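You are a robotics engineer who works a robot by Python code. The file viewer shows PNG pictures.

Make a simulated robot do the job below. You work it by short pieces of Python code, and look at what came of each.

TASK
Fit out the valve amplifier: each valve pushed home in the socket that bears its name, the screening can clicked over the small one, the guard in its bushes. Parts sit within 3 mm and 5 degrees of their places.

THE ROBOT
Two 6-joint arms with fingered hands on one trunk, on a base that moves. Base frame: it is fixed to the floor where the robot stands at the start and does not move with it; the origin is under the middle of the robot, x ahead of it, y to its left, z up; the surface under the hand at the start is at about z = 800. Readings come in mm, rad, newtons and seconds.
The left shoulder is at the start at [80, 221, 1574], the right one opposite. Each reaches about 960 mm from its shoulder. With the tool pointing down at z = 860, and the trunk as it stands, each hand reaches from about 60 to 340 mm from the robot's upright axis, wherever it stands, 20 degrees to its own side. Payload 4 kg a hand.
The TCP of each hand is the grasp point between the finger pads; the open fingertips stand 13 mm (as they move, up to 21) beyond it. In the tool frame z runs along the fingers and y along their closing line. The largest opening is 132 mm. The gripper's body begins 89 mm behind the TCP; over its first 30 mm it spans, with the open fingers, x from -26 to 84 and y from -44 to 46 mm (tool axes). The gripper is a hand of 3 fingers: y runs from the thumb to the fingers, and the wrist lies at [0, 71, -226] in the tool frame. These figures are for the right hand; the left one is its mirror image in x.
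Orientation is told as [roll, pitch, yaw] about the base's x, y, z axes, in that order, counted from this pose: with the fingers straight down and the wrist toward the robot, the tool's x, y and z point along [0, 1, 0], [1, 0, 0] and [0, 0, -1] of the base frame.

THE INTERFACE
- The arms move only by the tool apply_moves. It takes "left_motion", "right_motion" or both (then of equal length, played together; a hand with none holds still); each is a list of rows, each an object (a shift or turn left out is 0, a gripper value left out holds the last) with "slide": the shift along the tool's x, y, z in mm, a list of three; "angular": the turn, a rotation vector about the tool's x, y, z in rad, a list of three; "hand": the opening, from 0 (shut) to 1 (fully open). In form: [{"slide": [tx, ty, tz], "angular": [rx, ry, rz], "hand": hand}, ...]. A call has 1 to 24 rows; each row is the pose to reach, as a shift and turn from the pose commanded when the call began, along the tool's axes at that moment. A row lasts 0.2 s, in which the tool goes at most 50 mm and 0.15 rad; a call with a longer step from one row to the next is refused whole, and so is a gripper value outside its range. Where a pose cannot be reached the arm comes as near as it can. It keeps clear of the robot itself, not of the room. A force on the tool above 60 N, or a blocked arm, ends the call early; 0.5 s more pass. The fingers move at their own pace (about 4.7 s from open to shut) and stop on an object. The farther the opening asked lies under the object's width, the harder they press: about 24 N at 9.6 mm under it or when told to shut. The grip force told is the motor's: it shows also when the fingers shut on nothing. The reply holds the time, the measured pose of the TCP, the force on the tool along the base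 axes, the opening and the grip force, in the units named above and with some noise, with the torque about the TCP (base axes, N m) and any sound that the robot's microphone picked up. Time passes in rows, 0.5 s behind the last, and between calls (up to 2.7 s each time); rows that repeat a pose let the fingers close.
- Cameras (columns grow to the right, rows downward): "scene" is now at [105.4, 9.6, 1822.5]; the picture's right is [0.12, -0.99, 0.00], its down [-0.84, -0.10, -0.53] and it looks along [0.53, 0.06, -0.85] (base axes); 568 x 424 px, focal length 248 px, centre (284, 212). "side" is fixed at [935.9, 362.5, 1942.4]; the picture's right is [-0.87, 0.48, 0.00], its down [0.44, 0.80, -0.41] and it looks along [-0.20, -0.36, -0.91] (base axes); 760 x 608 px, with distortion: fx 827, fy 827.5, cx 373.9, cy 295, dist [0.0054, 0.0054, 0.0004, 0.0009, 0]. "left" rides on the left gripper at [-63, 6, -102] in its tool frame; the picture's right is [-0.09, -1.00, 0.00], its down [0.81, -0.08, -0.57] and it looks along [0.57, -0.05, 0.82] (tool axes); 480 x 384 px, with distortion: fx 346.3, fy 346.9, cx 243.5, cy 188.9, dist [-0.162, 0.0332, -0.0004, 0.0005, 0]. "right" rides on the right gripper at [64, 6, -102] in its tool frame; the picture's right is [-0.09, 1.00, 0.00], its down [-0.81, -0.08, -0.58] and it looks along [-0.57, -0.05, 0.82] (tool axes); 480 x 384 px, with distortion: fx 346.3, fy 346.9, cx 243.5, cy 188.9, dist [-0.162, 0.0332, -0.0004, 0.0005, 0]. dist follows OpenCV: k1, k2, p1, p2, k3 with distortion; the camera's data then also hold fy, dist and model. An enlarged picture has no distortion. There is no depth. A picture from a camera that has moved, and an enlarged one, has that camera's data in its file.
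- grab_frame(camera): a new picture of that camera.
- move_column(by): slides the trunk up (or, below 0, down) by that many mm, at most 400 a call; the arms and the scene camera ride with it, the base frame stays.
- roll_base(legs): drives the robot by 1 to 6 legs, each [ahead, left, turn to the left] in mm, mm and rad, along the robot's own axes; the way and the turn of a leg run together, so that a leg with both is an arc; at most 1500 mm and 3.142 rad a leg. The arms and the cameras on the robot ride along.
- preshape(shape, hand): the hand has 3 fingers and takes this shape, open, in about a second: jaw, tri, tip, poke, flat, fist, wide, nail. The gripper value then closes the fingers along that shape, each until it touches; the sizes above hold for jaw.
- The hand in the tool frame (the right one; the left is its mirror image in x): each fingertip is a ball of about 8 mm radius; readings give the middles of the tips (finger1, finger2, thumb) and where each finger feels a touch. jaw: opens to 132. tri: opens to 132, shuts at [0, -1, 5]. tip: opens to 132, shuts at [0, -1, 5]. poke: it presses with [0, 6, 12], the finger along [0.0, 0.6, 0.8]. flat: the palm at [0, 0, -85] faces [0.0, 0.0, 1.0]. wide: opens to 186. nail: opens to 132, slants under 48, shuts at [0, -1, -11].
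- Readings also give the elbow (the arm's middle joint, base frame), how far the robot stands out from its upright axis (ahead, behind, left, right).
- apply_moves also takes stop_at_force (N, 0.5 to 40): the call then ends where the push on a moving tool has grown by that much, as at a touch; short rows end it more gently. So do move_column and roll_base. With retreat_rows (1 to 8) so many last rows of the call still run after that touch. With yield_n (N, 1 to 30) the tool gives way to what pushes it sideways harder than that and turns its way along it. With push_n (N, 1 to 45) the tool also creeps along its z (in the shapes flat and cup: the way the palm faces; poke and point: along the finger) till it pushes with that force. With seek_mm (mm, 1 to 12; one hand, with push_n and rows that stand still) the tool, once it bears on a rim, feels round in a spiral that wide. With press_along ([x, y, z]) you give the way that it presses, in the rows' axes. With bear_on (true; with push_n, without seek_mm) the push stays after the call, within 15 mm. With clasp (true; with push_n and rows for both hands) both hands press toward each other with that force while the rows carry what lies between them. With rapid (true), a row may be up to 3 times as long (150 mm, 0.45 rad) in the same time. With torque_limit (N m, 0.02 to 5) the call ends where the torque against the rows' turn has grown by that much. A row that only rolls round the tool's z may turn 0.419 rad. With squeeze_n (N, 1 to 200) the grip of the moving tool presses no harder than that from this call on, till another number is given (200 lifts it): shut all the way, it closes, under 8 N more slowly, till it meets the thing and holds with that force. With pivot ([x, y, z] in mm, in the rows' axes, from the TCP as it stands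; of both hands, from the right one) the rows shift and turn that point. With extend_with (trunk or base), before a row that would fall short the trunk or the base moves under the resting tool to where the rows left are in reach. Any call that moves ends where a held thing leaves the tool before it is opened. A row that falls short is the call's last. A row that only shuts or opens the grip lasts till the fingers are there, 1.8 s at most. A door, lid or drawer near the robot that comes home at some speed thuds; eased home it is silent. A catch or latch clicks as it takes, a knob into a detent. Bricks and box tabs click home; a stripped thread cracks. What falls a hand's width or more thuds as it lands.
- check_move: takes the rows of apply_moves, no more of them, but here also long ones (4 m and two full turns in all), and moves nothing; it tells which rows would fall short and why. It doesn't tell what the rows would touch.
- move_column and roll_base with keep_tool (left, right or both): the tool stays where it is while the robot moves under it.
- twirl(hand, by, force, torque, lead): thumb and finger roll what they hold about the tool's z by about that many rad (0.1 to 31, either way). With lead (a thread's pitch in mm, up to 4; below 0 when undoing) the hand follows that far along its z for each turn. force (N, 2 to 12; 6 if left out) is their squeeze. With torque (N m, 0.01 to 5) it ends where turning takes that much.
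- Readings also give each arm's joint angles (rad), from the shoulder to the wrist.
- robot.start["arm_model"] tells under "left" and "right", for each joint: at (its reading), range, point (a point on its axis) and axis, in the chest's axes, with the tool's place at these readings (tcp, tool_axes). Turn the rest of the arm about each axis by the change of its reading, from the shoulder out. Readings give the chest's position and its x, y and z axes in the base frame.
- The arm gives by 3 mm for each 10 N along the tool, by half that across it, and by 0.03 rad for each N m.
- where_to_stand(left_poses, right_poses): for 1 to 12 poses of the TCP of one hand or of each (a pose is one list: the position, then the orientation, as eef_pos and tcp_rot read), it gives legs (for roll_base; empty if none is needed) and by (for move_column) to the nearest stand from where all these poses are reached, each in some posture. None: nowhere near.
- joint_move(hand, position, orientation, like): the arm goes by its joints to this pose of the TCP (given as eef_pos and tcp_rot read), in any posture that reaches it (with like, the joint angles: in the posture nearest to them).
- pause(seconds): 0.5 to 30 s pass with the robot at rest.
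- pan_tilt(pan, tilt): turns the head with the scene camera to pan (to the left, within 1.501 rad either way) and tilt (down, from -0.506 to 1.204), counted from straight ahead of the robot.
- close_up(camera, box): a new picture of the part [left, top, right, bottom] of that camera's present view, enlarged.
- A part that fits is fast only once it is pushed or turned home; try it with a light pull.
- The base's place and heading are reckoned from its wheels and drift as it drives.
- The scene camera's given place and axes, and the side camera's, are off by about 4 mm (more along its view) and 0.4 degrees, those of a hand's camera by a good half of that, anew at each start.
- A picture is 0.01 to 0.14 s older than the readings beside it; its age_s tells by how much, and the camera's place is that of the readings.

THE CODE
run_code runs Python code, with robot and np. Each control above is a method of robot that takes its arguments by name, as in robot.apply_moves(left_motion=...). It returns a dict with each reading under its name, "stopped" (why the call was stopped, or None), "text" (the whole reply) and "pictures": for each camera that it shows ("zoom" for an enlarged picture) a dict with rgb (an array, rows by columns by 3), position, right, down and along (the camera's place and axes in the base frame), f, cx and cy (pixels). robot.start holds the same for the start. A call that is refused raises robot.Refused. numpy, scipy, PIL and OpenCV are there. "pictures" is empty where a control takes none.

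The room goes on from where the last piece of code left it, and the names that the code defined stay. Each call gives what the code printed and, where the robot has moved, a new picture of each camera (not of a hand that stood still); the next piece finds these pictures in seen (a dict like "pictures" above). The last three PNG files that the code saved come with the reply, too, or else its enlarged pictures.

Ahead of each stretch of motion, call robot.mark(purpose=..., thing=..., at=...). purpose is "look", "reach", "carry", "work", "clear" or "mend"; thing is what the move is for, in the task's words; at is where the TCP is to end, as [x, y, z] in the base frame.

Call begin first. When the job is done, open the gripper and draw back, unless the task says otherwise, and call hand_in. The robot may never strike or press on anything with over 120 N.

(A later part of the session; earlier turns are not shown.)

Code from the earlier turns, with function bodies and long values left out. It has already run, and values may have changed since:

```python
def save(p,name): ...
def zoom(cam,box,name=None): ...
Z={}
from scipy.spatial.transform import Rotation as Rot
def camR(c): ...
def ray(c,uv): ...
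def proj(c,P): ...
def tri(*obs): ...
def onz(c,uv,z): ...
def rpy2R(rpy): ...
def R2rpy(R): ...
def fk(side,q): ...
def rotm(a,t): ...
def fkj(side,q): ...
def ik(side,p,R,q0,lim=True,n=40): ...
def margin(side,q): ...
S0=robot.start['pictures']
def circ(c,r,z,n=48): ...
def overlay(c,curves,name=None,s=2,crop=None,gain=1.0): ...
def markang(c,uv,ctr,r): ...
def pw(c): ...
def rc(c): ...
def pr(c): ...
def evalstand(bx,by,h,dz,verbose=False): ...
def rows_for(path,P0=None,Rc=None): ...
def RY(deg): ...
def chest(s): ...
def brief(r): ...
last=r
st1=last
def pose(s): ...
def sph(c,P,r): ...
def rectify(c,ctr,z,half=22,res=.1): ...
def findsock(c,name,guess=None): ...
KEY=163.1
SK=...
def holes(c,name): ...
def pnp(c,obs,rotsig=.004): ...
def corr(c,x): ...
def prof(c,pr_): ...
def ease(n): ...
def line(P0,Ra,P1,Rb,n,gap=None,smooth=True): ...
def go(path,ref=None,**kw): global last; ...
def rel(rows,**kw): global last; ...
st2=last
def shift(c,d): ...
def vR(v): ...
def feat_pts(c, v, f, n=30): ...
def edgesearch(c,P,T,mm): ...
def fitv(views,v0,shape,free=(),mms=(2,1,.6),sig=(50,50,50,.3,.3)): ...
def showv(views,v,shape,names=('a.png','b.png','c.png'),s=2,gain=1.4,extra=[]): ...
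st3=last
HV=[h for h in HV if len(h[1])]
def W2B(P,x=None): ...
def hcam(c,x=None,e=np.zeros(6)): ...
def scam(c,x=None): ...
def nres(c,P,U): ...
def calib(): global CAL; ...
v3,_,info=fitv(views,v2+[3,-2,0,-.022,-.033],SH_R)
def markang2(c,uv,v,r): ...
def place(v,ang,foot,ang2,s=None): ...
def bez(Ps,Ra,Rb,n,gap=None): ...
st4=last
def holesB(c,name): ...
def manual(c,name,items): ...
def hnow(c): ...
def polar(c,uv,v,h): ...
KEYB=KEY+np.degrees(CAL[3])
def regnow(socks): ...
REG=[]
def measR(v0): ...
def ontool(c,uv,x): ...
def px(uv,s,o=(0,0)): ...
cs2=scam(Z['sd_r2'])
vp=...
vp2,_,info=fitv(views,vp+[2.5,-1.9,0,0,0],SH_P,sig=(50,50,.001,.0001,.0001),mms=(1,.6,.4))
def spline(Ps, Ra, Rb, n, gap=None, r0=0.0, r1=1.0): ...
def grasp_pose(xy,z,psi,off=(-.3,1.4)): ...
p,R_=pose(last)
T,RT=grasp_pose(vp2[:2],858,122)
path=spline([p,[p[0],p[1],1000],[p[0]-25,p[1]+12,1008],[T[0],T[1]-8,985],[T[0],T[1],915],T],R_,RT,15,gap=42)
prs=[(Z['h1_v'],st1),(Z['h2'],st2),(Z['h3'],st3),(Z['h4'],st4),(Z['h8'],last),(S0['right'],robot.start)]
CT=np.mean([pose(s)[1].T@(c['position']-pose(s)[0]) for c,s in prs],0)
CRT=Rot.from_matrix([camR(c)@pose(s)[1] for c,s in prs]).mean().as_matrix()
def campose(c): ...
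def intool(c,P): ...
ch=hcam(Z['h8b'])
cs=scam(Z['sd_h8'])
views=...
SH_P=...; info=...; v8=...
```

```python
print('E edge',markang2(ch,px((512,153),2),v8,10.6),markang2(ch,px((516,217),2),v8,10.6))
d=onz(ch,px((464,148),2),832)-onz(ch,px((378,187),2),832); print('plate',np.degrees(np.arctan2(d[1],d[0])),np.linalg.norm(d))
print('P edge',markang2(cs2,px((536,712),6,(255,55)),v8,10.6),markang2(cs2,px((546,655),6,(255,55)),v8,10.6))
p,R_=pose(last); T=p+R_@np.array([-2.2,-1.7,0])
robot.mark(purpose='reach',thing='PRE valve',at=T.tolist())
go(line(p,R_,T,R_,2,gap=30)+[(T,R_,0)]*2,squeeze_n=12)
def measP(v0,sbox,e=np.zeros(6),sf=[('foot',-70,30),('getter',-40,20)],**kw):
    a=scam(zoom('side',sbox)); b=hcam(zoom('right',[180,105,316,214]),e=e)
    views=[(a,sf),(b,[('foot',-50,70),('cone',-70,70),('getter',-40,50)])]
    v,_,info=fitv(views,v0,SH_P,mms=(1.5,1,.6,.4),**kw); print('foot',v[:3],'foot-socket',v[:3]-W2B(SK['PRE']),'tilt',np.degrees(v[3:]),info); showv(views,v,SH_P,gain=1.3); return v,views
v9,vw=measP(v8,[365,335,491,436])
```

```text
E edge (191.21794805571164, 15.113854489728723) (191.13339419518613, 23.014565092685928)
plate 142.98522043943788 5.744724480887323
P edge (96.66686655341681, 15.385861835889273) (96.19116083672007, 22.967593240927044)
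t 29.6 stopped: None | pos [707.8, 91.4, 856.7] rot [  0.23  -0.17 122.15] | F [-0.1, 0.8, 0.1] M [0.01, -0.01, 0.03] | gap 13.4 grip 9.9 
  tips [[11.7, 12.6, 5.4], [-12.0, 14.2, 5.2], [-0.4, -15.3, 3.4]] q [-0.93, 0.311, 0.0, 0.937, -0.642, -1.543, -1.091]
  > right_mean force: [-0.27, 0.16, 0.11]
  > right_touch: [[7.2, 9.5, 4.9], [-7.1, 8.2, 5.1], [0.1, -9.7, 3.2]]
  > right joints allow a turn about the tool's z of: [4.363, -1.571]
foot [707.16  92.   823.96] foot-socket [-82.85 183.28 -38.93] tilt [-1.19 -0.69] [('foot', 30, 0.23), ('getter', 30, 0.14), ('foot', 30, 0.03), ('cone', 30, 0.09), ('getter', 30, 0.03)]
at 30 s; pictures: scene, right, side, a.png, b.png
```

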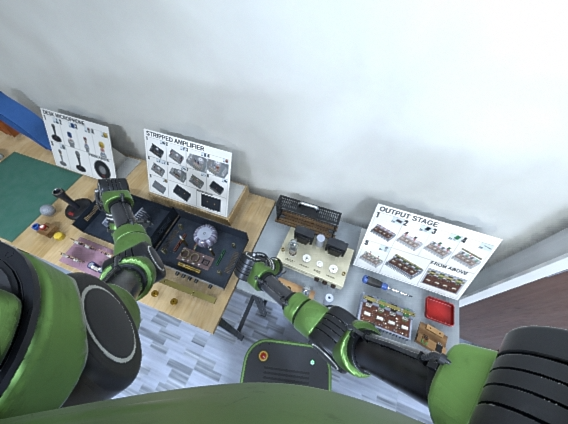

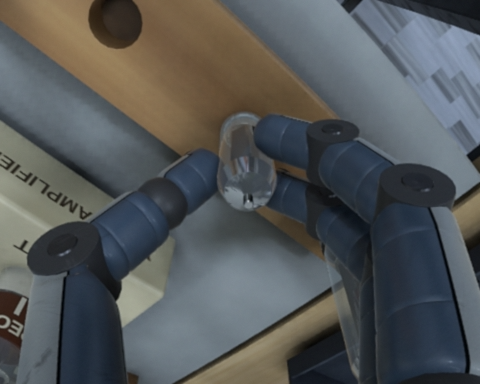

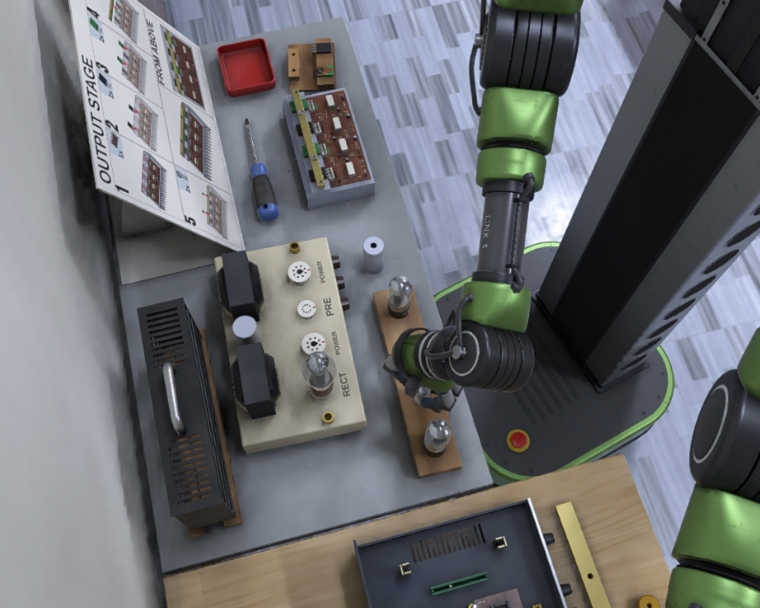

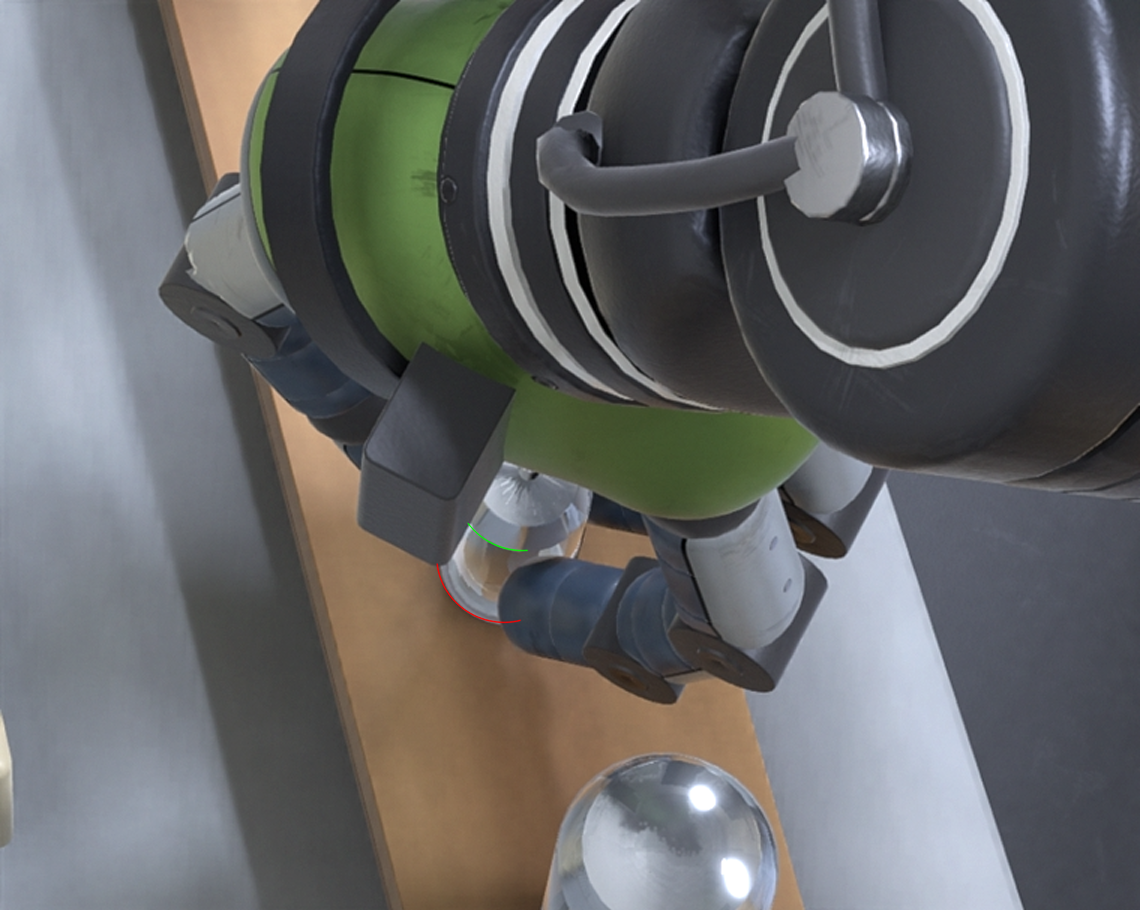

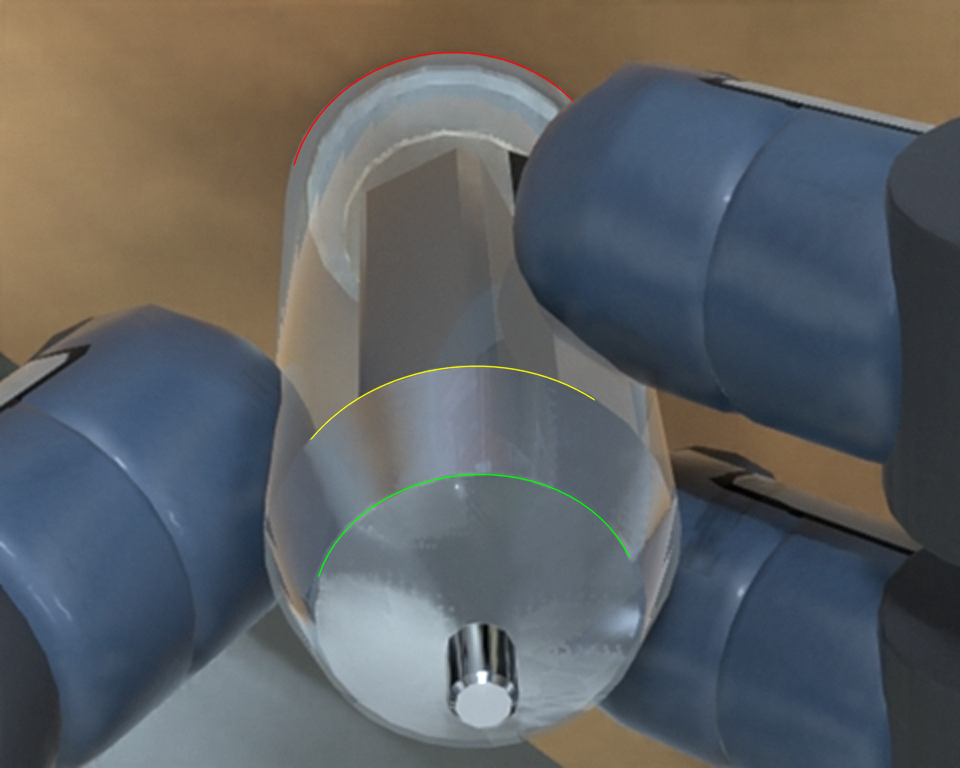

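```python
ea=markang2(vw[1][0],px((507.5,151),2),v9,10.6); print(ea); ma=ea[0]-47.5
p,R_=pose(last)
Pc,Rc=place(v9,ma,W2B(SK['PRE'])+[0,0,15],KEYB); print(Pc,np.degrees(R2rpy(Rc)))
robot.mark(purpose='carry',thing='PRE valve',at=Pc.tolist())
path=spline([p,p+[0,0,45],[712,50,918],[765,-70,925],Pc+[0,0,12],Pc],R_,Rc,14,r0=.12,r1=.95)
go(path)
e=regnow(['P1','P2'])
v10,vw=measP(np.r_[W2B(SK['PRE'])+[0,0,15]+pose(last)[0]-Pc,0,0],[245,250,371,351],e)
Z['h10']=zoom('right',[190,70,290,150],'c.png')
```

```text
(191.69525938145614, 15.256954450499919)
[791.4  -92.17 910.6 ] [  0.18  -1.55 140.82]
t 32.8 stopped: None | pos [792.2, -92.0, 912.6] rot [  0.29  -1.49 140.95] | F [-0.1, 0.1, 0.0] M [-0.01, 0.0, 0.02] | gap 12.7 grip 11.6 
  tips [[11.9, 11.8, 4.3], [-11.6, 11.8, 4.8], [-0.4, -15.3, 3.4]] q [-0.456, 0.028, 0.0, 1.478, -0.637, -1.253, -1.883]
  > right_touch: [[7.2, 8.0, 5.1], [-6.3, 9.1, 5.7], [0.6, -8.8, 3.2]]
  > right joints allow a turn about the tool's z of: [1.396, -0.873]
reg 5 [-0.44  0.24 -0.04] [0.02 0.04 0.  ] 1.9
foot [789.47 -91.76 879.3 ] foot-socket [-0.54 -0.48 16.41] tilt [0.52 0.83] [('foot', 30, 0.11), ('getter', 30, 0.06), ('foot', 30, 0.03), ('cone', 30, 0.1), ('getter', 30, 0.03)]
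at 33 s; pictures: scene, right, side, a.png, b.png, c.png
```

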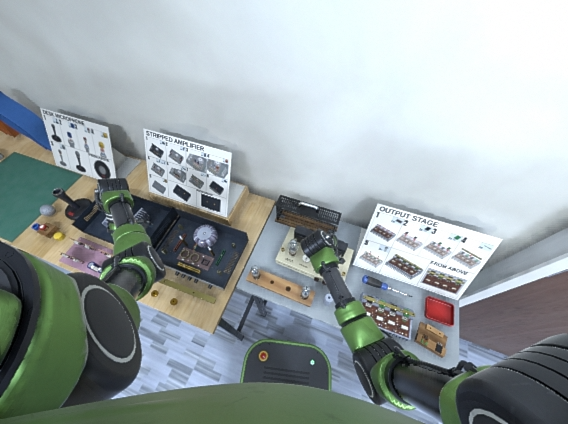

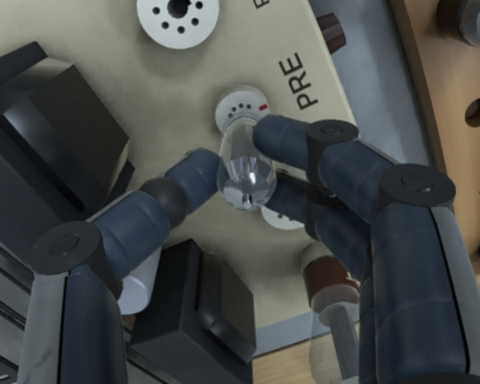

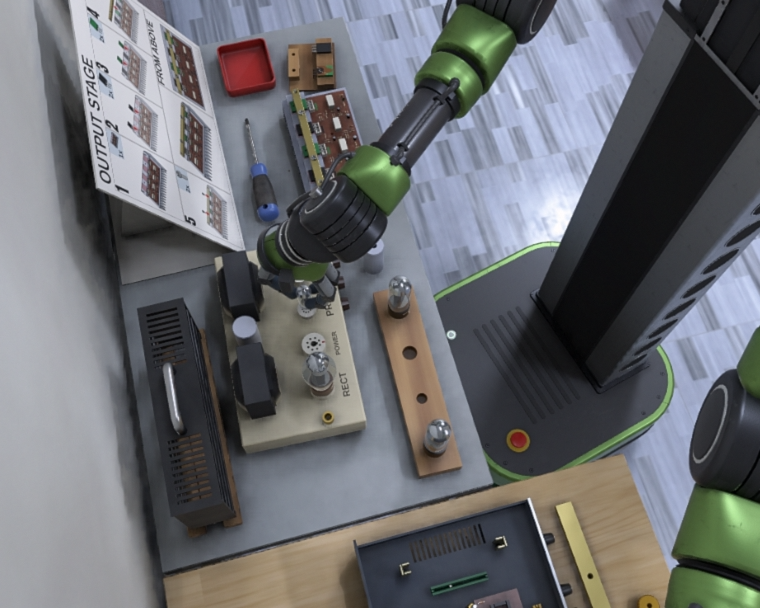

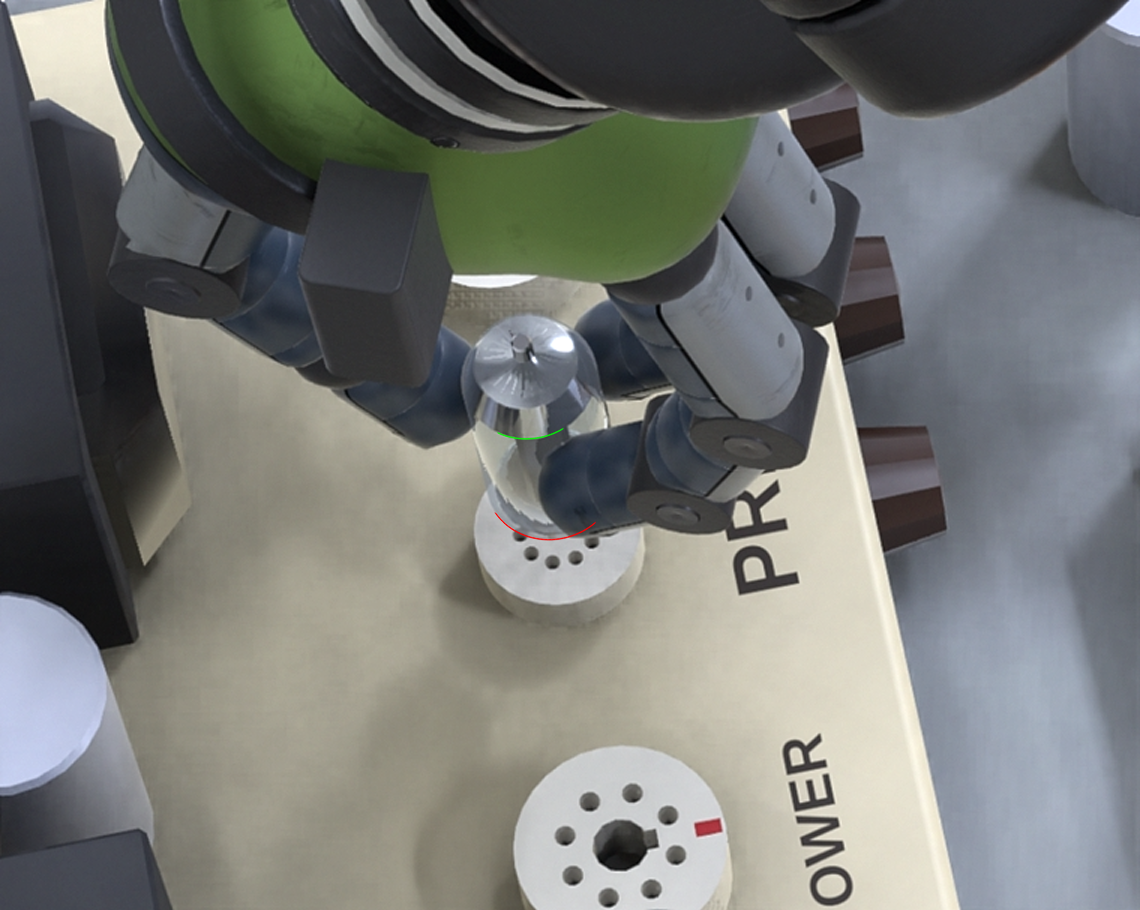

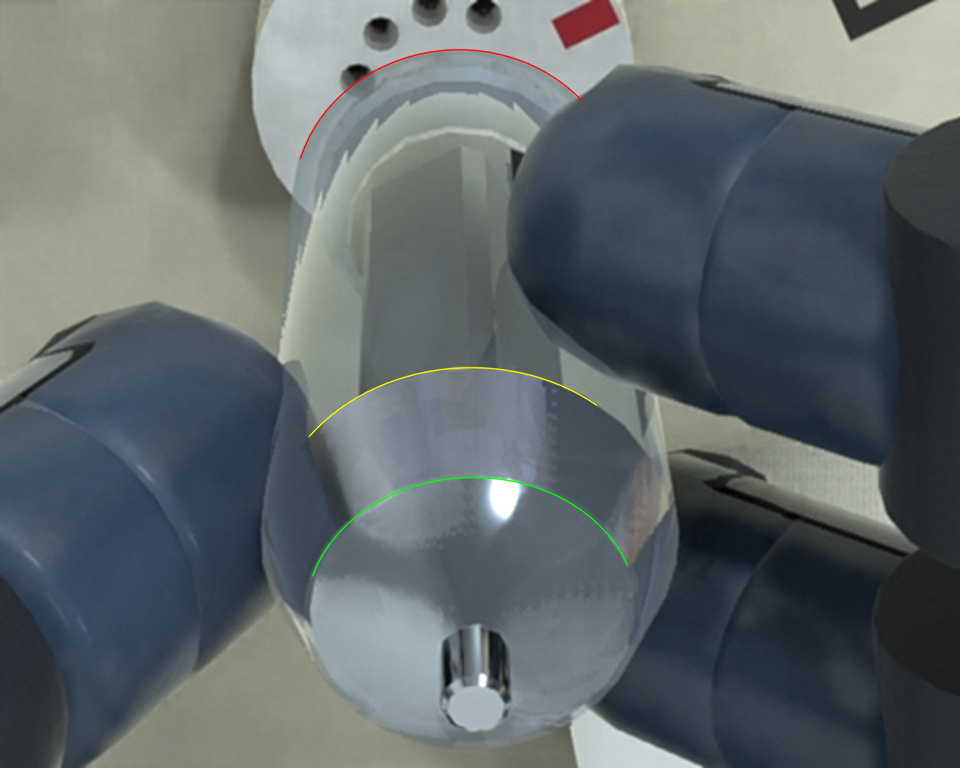

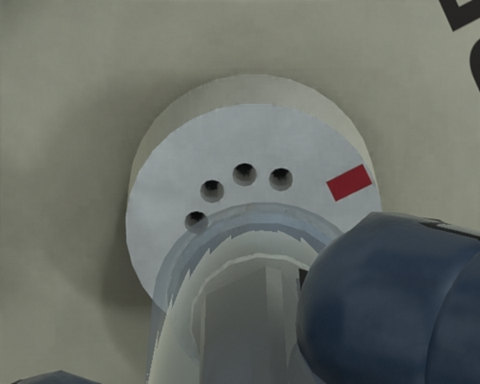

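```python
c=hcam(Z['h10'],e=e); S=W2B(SK['PRE'])
ob=manual(Z['h10'],'PRE',[(212,191),(244.5,174),(280.5,179)])
dd=np.array([onz(c,uv,S[2])-W2B(o[0]) for uv,o in zip([(212,191),(244.5,174),(280.5,179)],ob)]); print(dd)
ea=markang2(vw[1][0],px((510.5,149),2),v10,10.6); ma=ea[0]-47.5; print(ea,ma,KEYB)
p,R_=pose(last)
Pc,Rc=place(v10,ma,S+dd.mean(0)/2+[0,0,11],KEYB)
robot.mark(purpose='work',thing='PRE valve',at=(Pc-[0,0,11]).tolist())
go(line(p,R_,Pc,Rc,3,smooth=False)+[(Pc-[0,0,z],Rc) for z in np.arange(1.5,13.6,1.5)],stop_at_force=5)
e=regnow(['P2'])
v11,vw=measP(np.r_[S+[0,0,11]+pose(last)[0]-Pc,0,0],[245,250,371,351],e)
```

```text
[[-0.38 -0.78  0.  ]
 [-0.39 -0.81  0.  ]
 [-0.33 -0.85  0.  ]]
(210.52001376404442, 15.1721017566679) 163.02001376404442 162.85592668607967
t 36.0 stopped: stopped in row 12 (right hand): the force on the tool changed by as much as was asked; the commanded pose now lies on the row's line, as far along as the tool got | pos [789.3, -90.9, 895.4] rot [  0.11  -0.52 140.78] | F [-0.6, -0.8, 1.9] M [-0.04, 0.0, -0.03] | gap 13.0 grip 12.3 
  tips [[11.9, 11.8, 4.3], [-11.6, 11.8, 4.8], [-0.4, -15.3, 3.4]] q [-0.464, 0.035, 0.0, 1.419, -0.667, -1.21, -1.834]
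  > right_touch: [[7.5, 9.2, 5.2], [-7.3, 8.7, 4.7], [-0.1, -8.4, 3.2]]
  > right joints allow a turn about the tool's z of: [1.745, -0.873]
  > heard: snap
  > stopped in row 12 (right hand): the force on the tool changed by as much as was asked; the commanded pose now lies on the row's line, as far along as the tool got
reg 6 [-1.39 -0.52 -0.31] [-0.04  0.13 -0.02] 15.9
foot [785.2  -89.57 861.97] foot-socket [-4.81  1.71 -0.92] tilt [0.65 3.2 ] [('foot', 28, 0.22), ('getter', 26, 0.26), ('foot', 28, 0.26), ('cone', 29, 0.32), ('getter', 30, 0.22)]
at 36 s; pictures: scene, right, side, a.png, b.png
```

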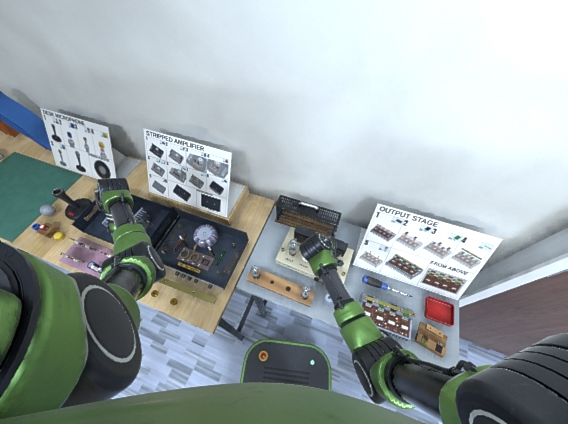

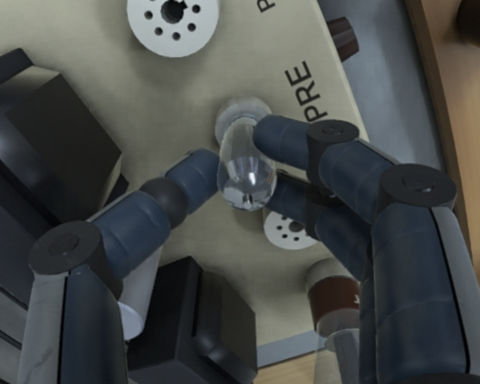

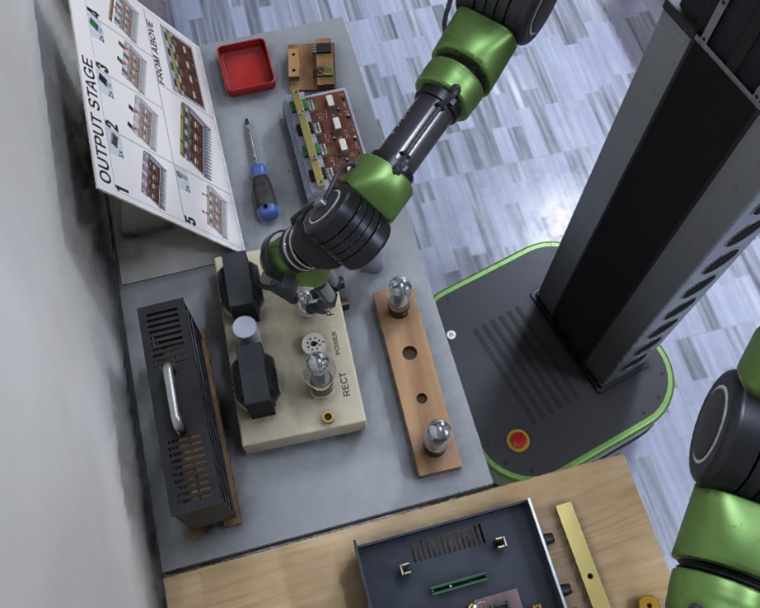

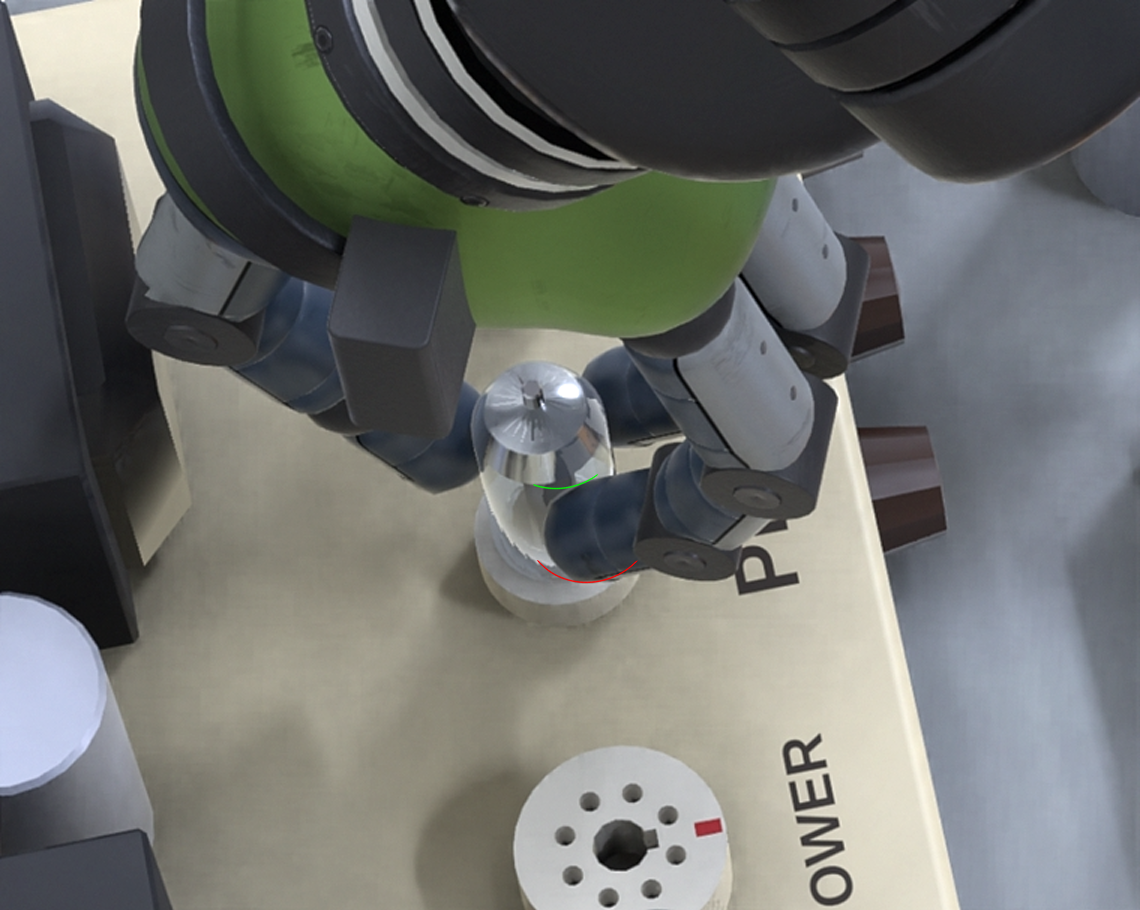

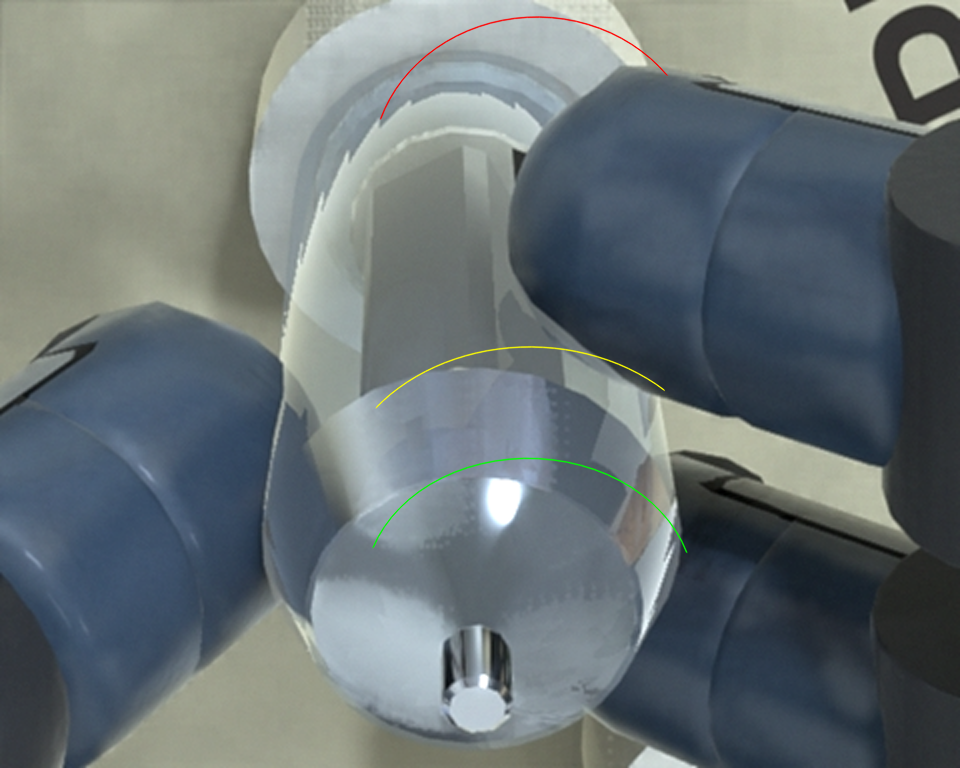

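```python
p,R_=pose(last)
robot.mark(purpose='work',thing='PRE valve',at=(p+[0,0,1]).tolist())
go([(p+[0,0,z],R_) for z in (1.2,2.4,2.4)],stop_at_force=7)
e=regnow(['P2'])
v11,vw=measP(np.r_[S+[0,0,.5],0,0],[245,250,371,351],e,sf=[('cone',-70,70),('getter',-40,10)])
```

```text
t 36.8 stopped: None | pos [789.2, -90.9, 895.8] rot [  0.11  -0.63 140.83] | F [-1.7, -1.4, -3.6] M [-0.01, -0.02, 0.03] | gap 12.9 grip 12.0 
  tips [[11.9, 11.8, 4.3], [-11.6, 11.8, 4.8], [-0.4, -15.3, 3.4]] q [-0.464, 0.033, 0.0, 1.422, -0.667, -1.211, -1.834]
  > right_touch: [[6.4, 7.8, 5.5], [-6.9, 8.9, 5.4], [-0.4, -8.9, 4.1]]
  > right joints allow a turn about the tool's z of: [1.745, -0.873]
reg 5 [-1.4  -0.43 -0.33] [-0.04  0.13 -0.01] 15.5
foot [789.88 -91.7  862.97] foot-socket [-0.13 -0.42  0.08] tilt [-0.11  0.1 ] [('cone', 30, 0.04), ('getter', 30, 0.01), ('foot', 30, 0.01), ('cone', 30, 0.11), ('getter', 30, 0.03)]
at 37 s; pictures: scene, side, a.png, b.png
```

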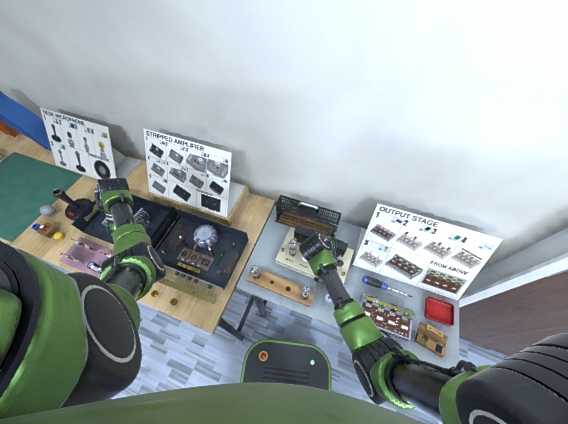

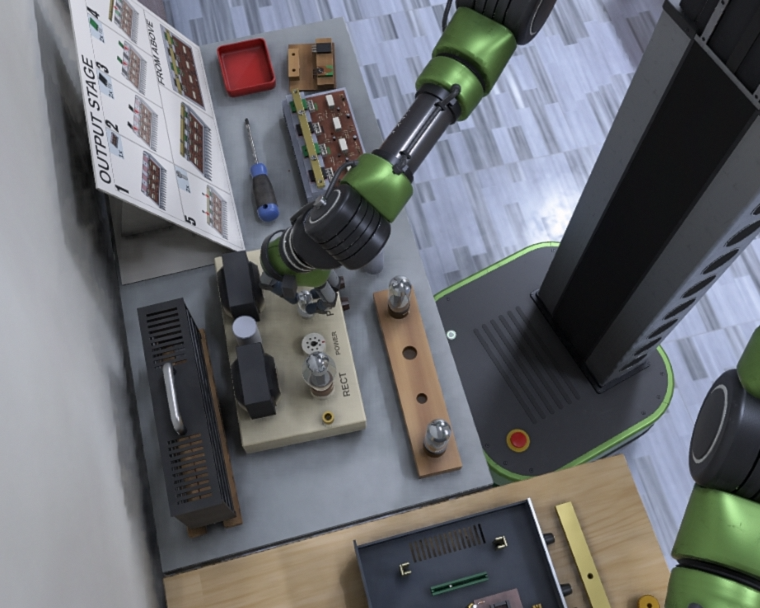

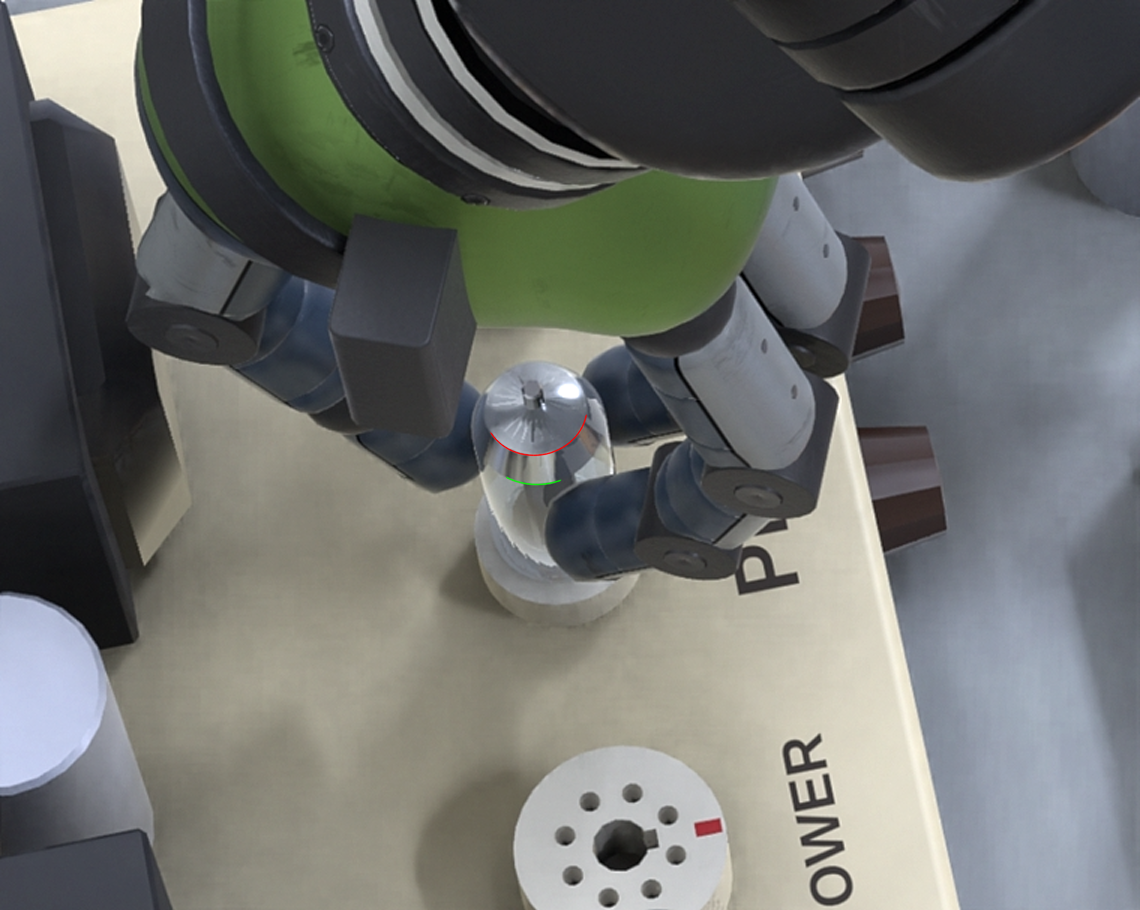

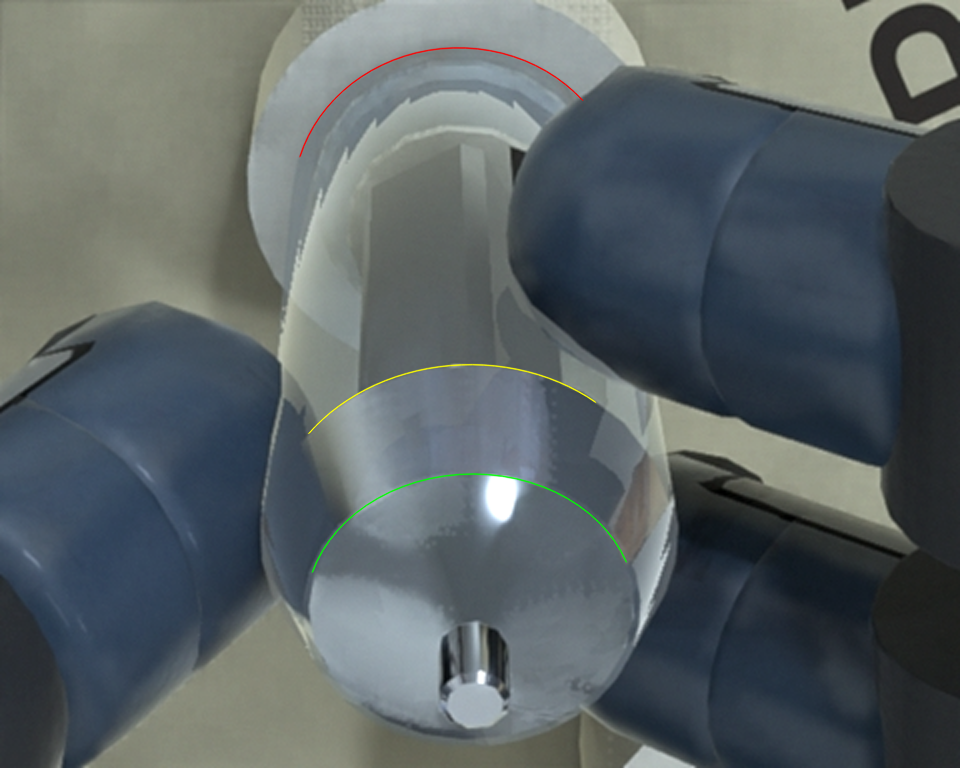

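```python
HV+= [REG[1],REG[3],REG[4]]; HV[-2]=(HV[-2][0],HV[-2][1]+ob); calib(); KEYB=KEY+np.degrees(CAL[3])
for k in SK: print(k,W2B(SK[k]))
Z['sd_v4']=zoom('side',[340,250,466,351]); Z['sd_v1n']=zoom('side',[370,390,496,491])
SH_W={'foot':['c',0,15.74],'top':['c',22,16.2],'d1':['c',34,12.4],'getter':['c',78,14.8],'cone':['c',90,12]}
c4=scam(Z['sd_v4']); c1=scam(Z['sd_v1n'])
fs=[('foot',-70,60)]
w4,_,info=fitv([(c4,fs)],[665.5,-41,823,0,0],SH_W,sig=(50,50,.001,.0001,.0001)); print(w4,info)
w1,_,info=fitv([(c1,fs)],[726.2,160.5,823,0,0],SH_W,sig=(50,50,.001,.0001,.0001)); print(w1,info)
fs=[('foot',-70,60),('top',-70,70),('d1',-70,70),('getter',-60,60),('cone',-60,60)]
showv([(c4,fs)],w4,SH_W,names=['a.png']);showv([(c1,fs)],w1,SH_W,names=['b.png'])
```

```text
amp [-3.52  0.84  6.07] 0.031026644349582105 0.0010533667157436237 hand [-0.8  -0.67 -4.13] [-0.07  0.13  0.  ] side [-1.02  0.56  7.07] [0.04 0.14 0.03] cost 71.05249915674445 283
RECT [825.19  23.17 866.57]
P1 [807.12 -36.45 866.57]
PRE [790.59 -90.8  862.06]
P2 [ 773.84 -146.02  866.57]
[667.21 -40.19 823.     0.    -0.  ] [('foot', 30, 0.07)]
[725.34 162.44 823.     0.    -0.  ] [('foot', 30, 0.07)]
at 37 s; pictures: a.png, b.png
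```

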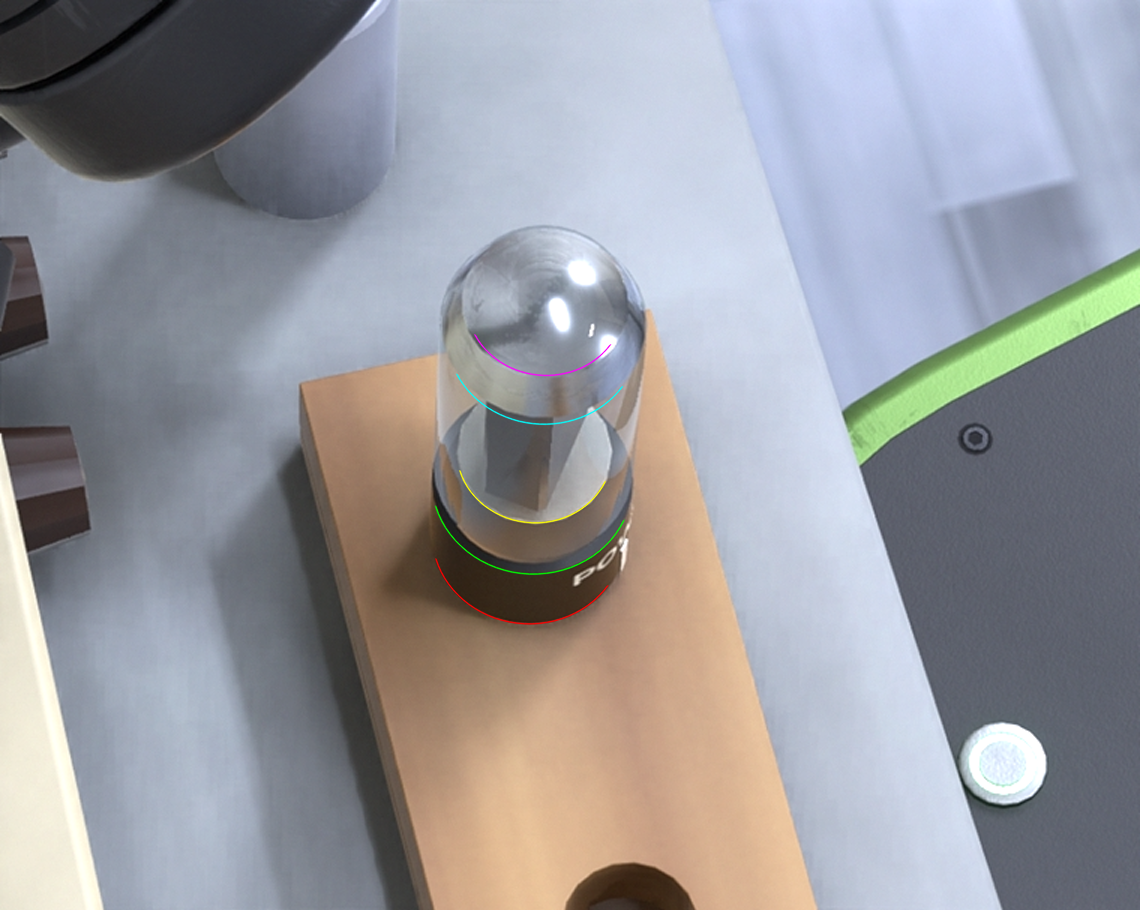

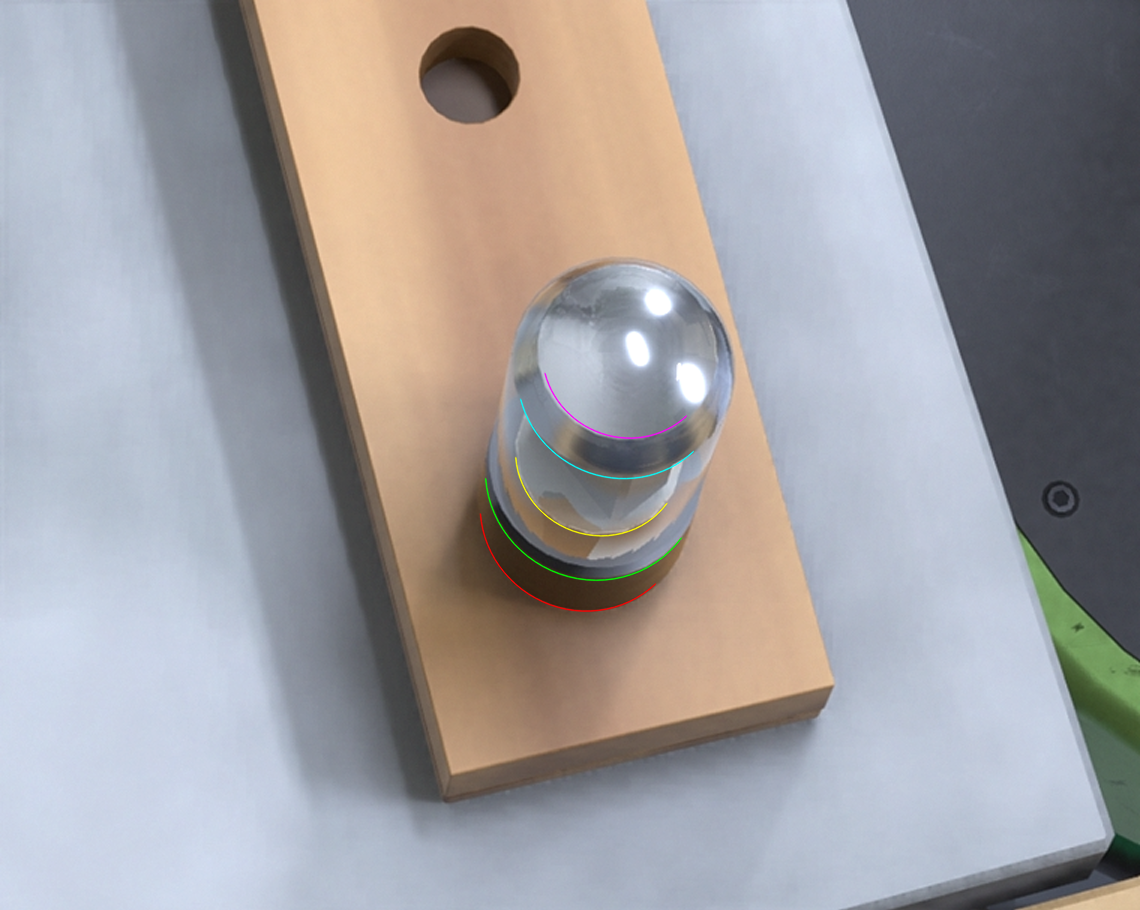

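```python
p,R_=pose(last); T,RT=grasp_pose(w4[:2],894,110,off=(-.5,1.0))
def mk(p,R_): return spline([p,[p[0],p[1],935],[p[0]-20,p[1]+8,950],[T[0]+15,T[1]-6,952],[T[0],T[1],935],T],R_,RT,12,gap=52,r0=.15,r1=.9)
ck=robot.check_move(right_motion=rows_for(mk(p,R_),p,R_))['text']; print(ck)
if 'every row' in ck:
    robot.mark(purpose='clear',thing='PRE valve',at=p.tolist())
    go([(p,R_,32)])
    robot.mark(purpose='reach',thing='POWER valve',at=T.tolist())
    go(mk(*pose(last)))
    Z['h12']=zoom('right',[150,60,350,220]); Z['sd_h12']=zoom('side',[340,230,466,331])
    ch=hcam(Z['h12']); cs=scam(Z['sd_h12'])
    SH_W={'foot':['c',0,15.74],'top':['c',22,16.2],'d1':['c',34,13],'getter':['c',80,14.8],'cone':['c',88,12.5]}
    views=[(c4,[('foot',-70,50),('top',-60,40),('d1',-70,70),('getter',-50,50)]),(ch,[('foot',-60,70),('top',-60,60),('d1',-70,70),('getter',-50,50)])]
    v12,SH_W,info=fitv(views,w4,SH_W,free=[('top',1),('top',2),('d1',1),('d1',2),('getter',1),('getter',2)],sig=(50,50,50,.002,.002),mms=(1.5,1,.6,.4)); print(v12[:3],np.degrees(v12[3:]),SH_W,info)
    showv([(cs,views[0][1]),views[1]],v12,SH_W,gain=1.7); print(intool(Z['h12'],v12[:3]+[0,0,66]))
```

```text
every row is in reach
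right fingertips at the last pose, as now bent (base frame): [[654.0, -34.0, 890.0], [676.0, -26.0, 890.0], [674.0, -55.0, 892.0]]
t 38.0 stopped: None | pos [791.5, -92.4, 897.0] rot [  0.11  -0.52 140.83] | F [-0.3, -0.3, -0.6] M [0.01, 0.01, 0.03] | gap 32.2 grip 0.2 
  tips [[12.1, 24.4, 4.3], [-11.3, 23.1, 4.5], [0.1, -24.6, 3.5]] q [-0.464, 0.033, 0.0, 1.424, -0.667, -1.213, -1.836]
  > right_mean force: [-0.22, -0.16, -0.8]
  > right joints allow a turn about the tool's z of: [1.745, -0.873]
t 40.9 stopped: None | pos [667.2, -41.0, 894.2] rot [  0.17   0.17 110.07] | F [-0.7, 0.0, 0.2] M [0.0, 0.0, 0.01] | gap 52.0 grip 0.1 
  tips [[11.9, 33.8, 4.5], [-12.4, 34.1, 5.1], [0.7, -34.6, 3.2]] q [-0.782, -0.059, 0.0, 1.515, -0.639, -1.747, -1.166]
  > right joints allow a turn about the tool's z of: [0.524, -1.571]
[666.56 -40.8  820.85] [-0.02  0.02] {'foot': ['c', 0, 15.74], 'top': ['c', np.float64(24.30326831969979), np.float64(15.241448430818496)], 'd1': ['c', np.float64(33.172569860330924), np.float64(12.110545968498144)], 'getter': ['c', np.float64(81.88294335105307), np.float64(15.300234597913667)], 'cone': ['c', 88, 12.5]} [('foot', 30, 0.08), ('top', 29, 0.04), ('d1', 30, 0.1), ('getter', 30, 0.1), ('foot', 30, 0.06), ('top', 30, 0.13), ('d1', 29, 0.14), ('getter', 30, 0.07)]
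[-0.37 -1.81  7.4 ]
at 41 s; pictures: scene, right, side, a.png, b.png
```

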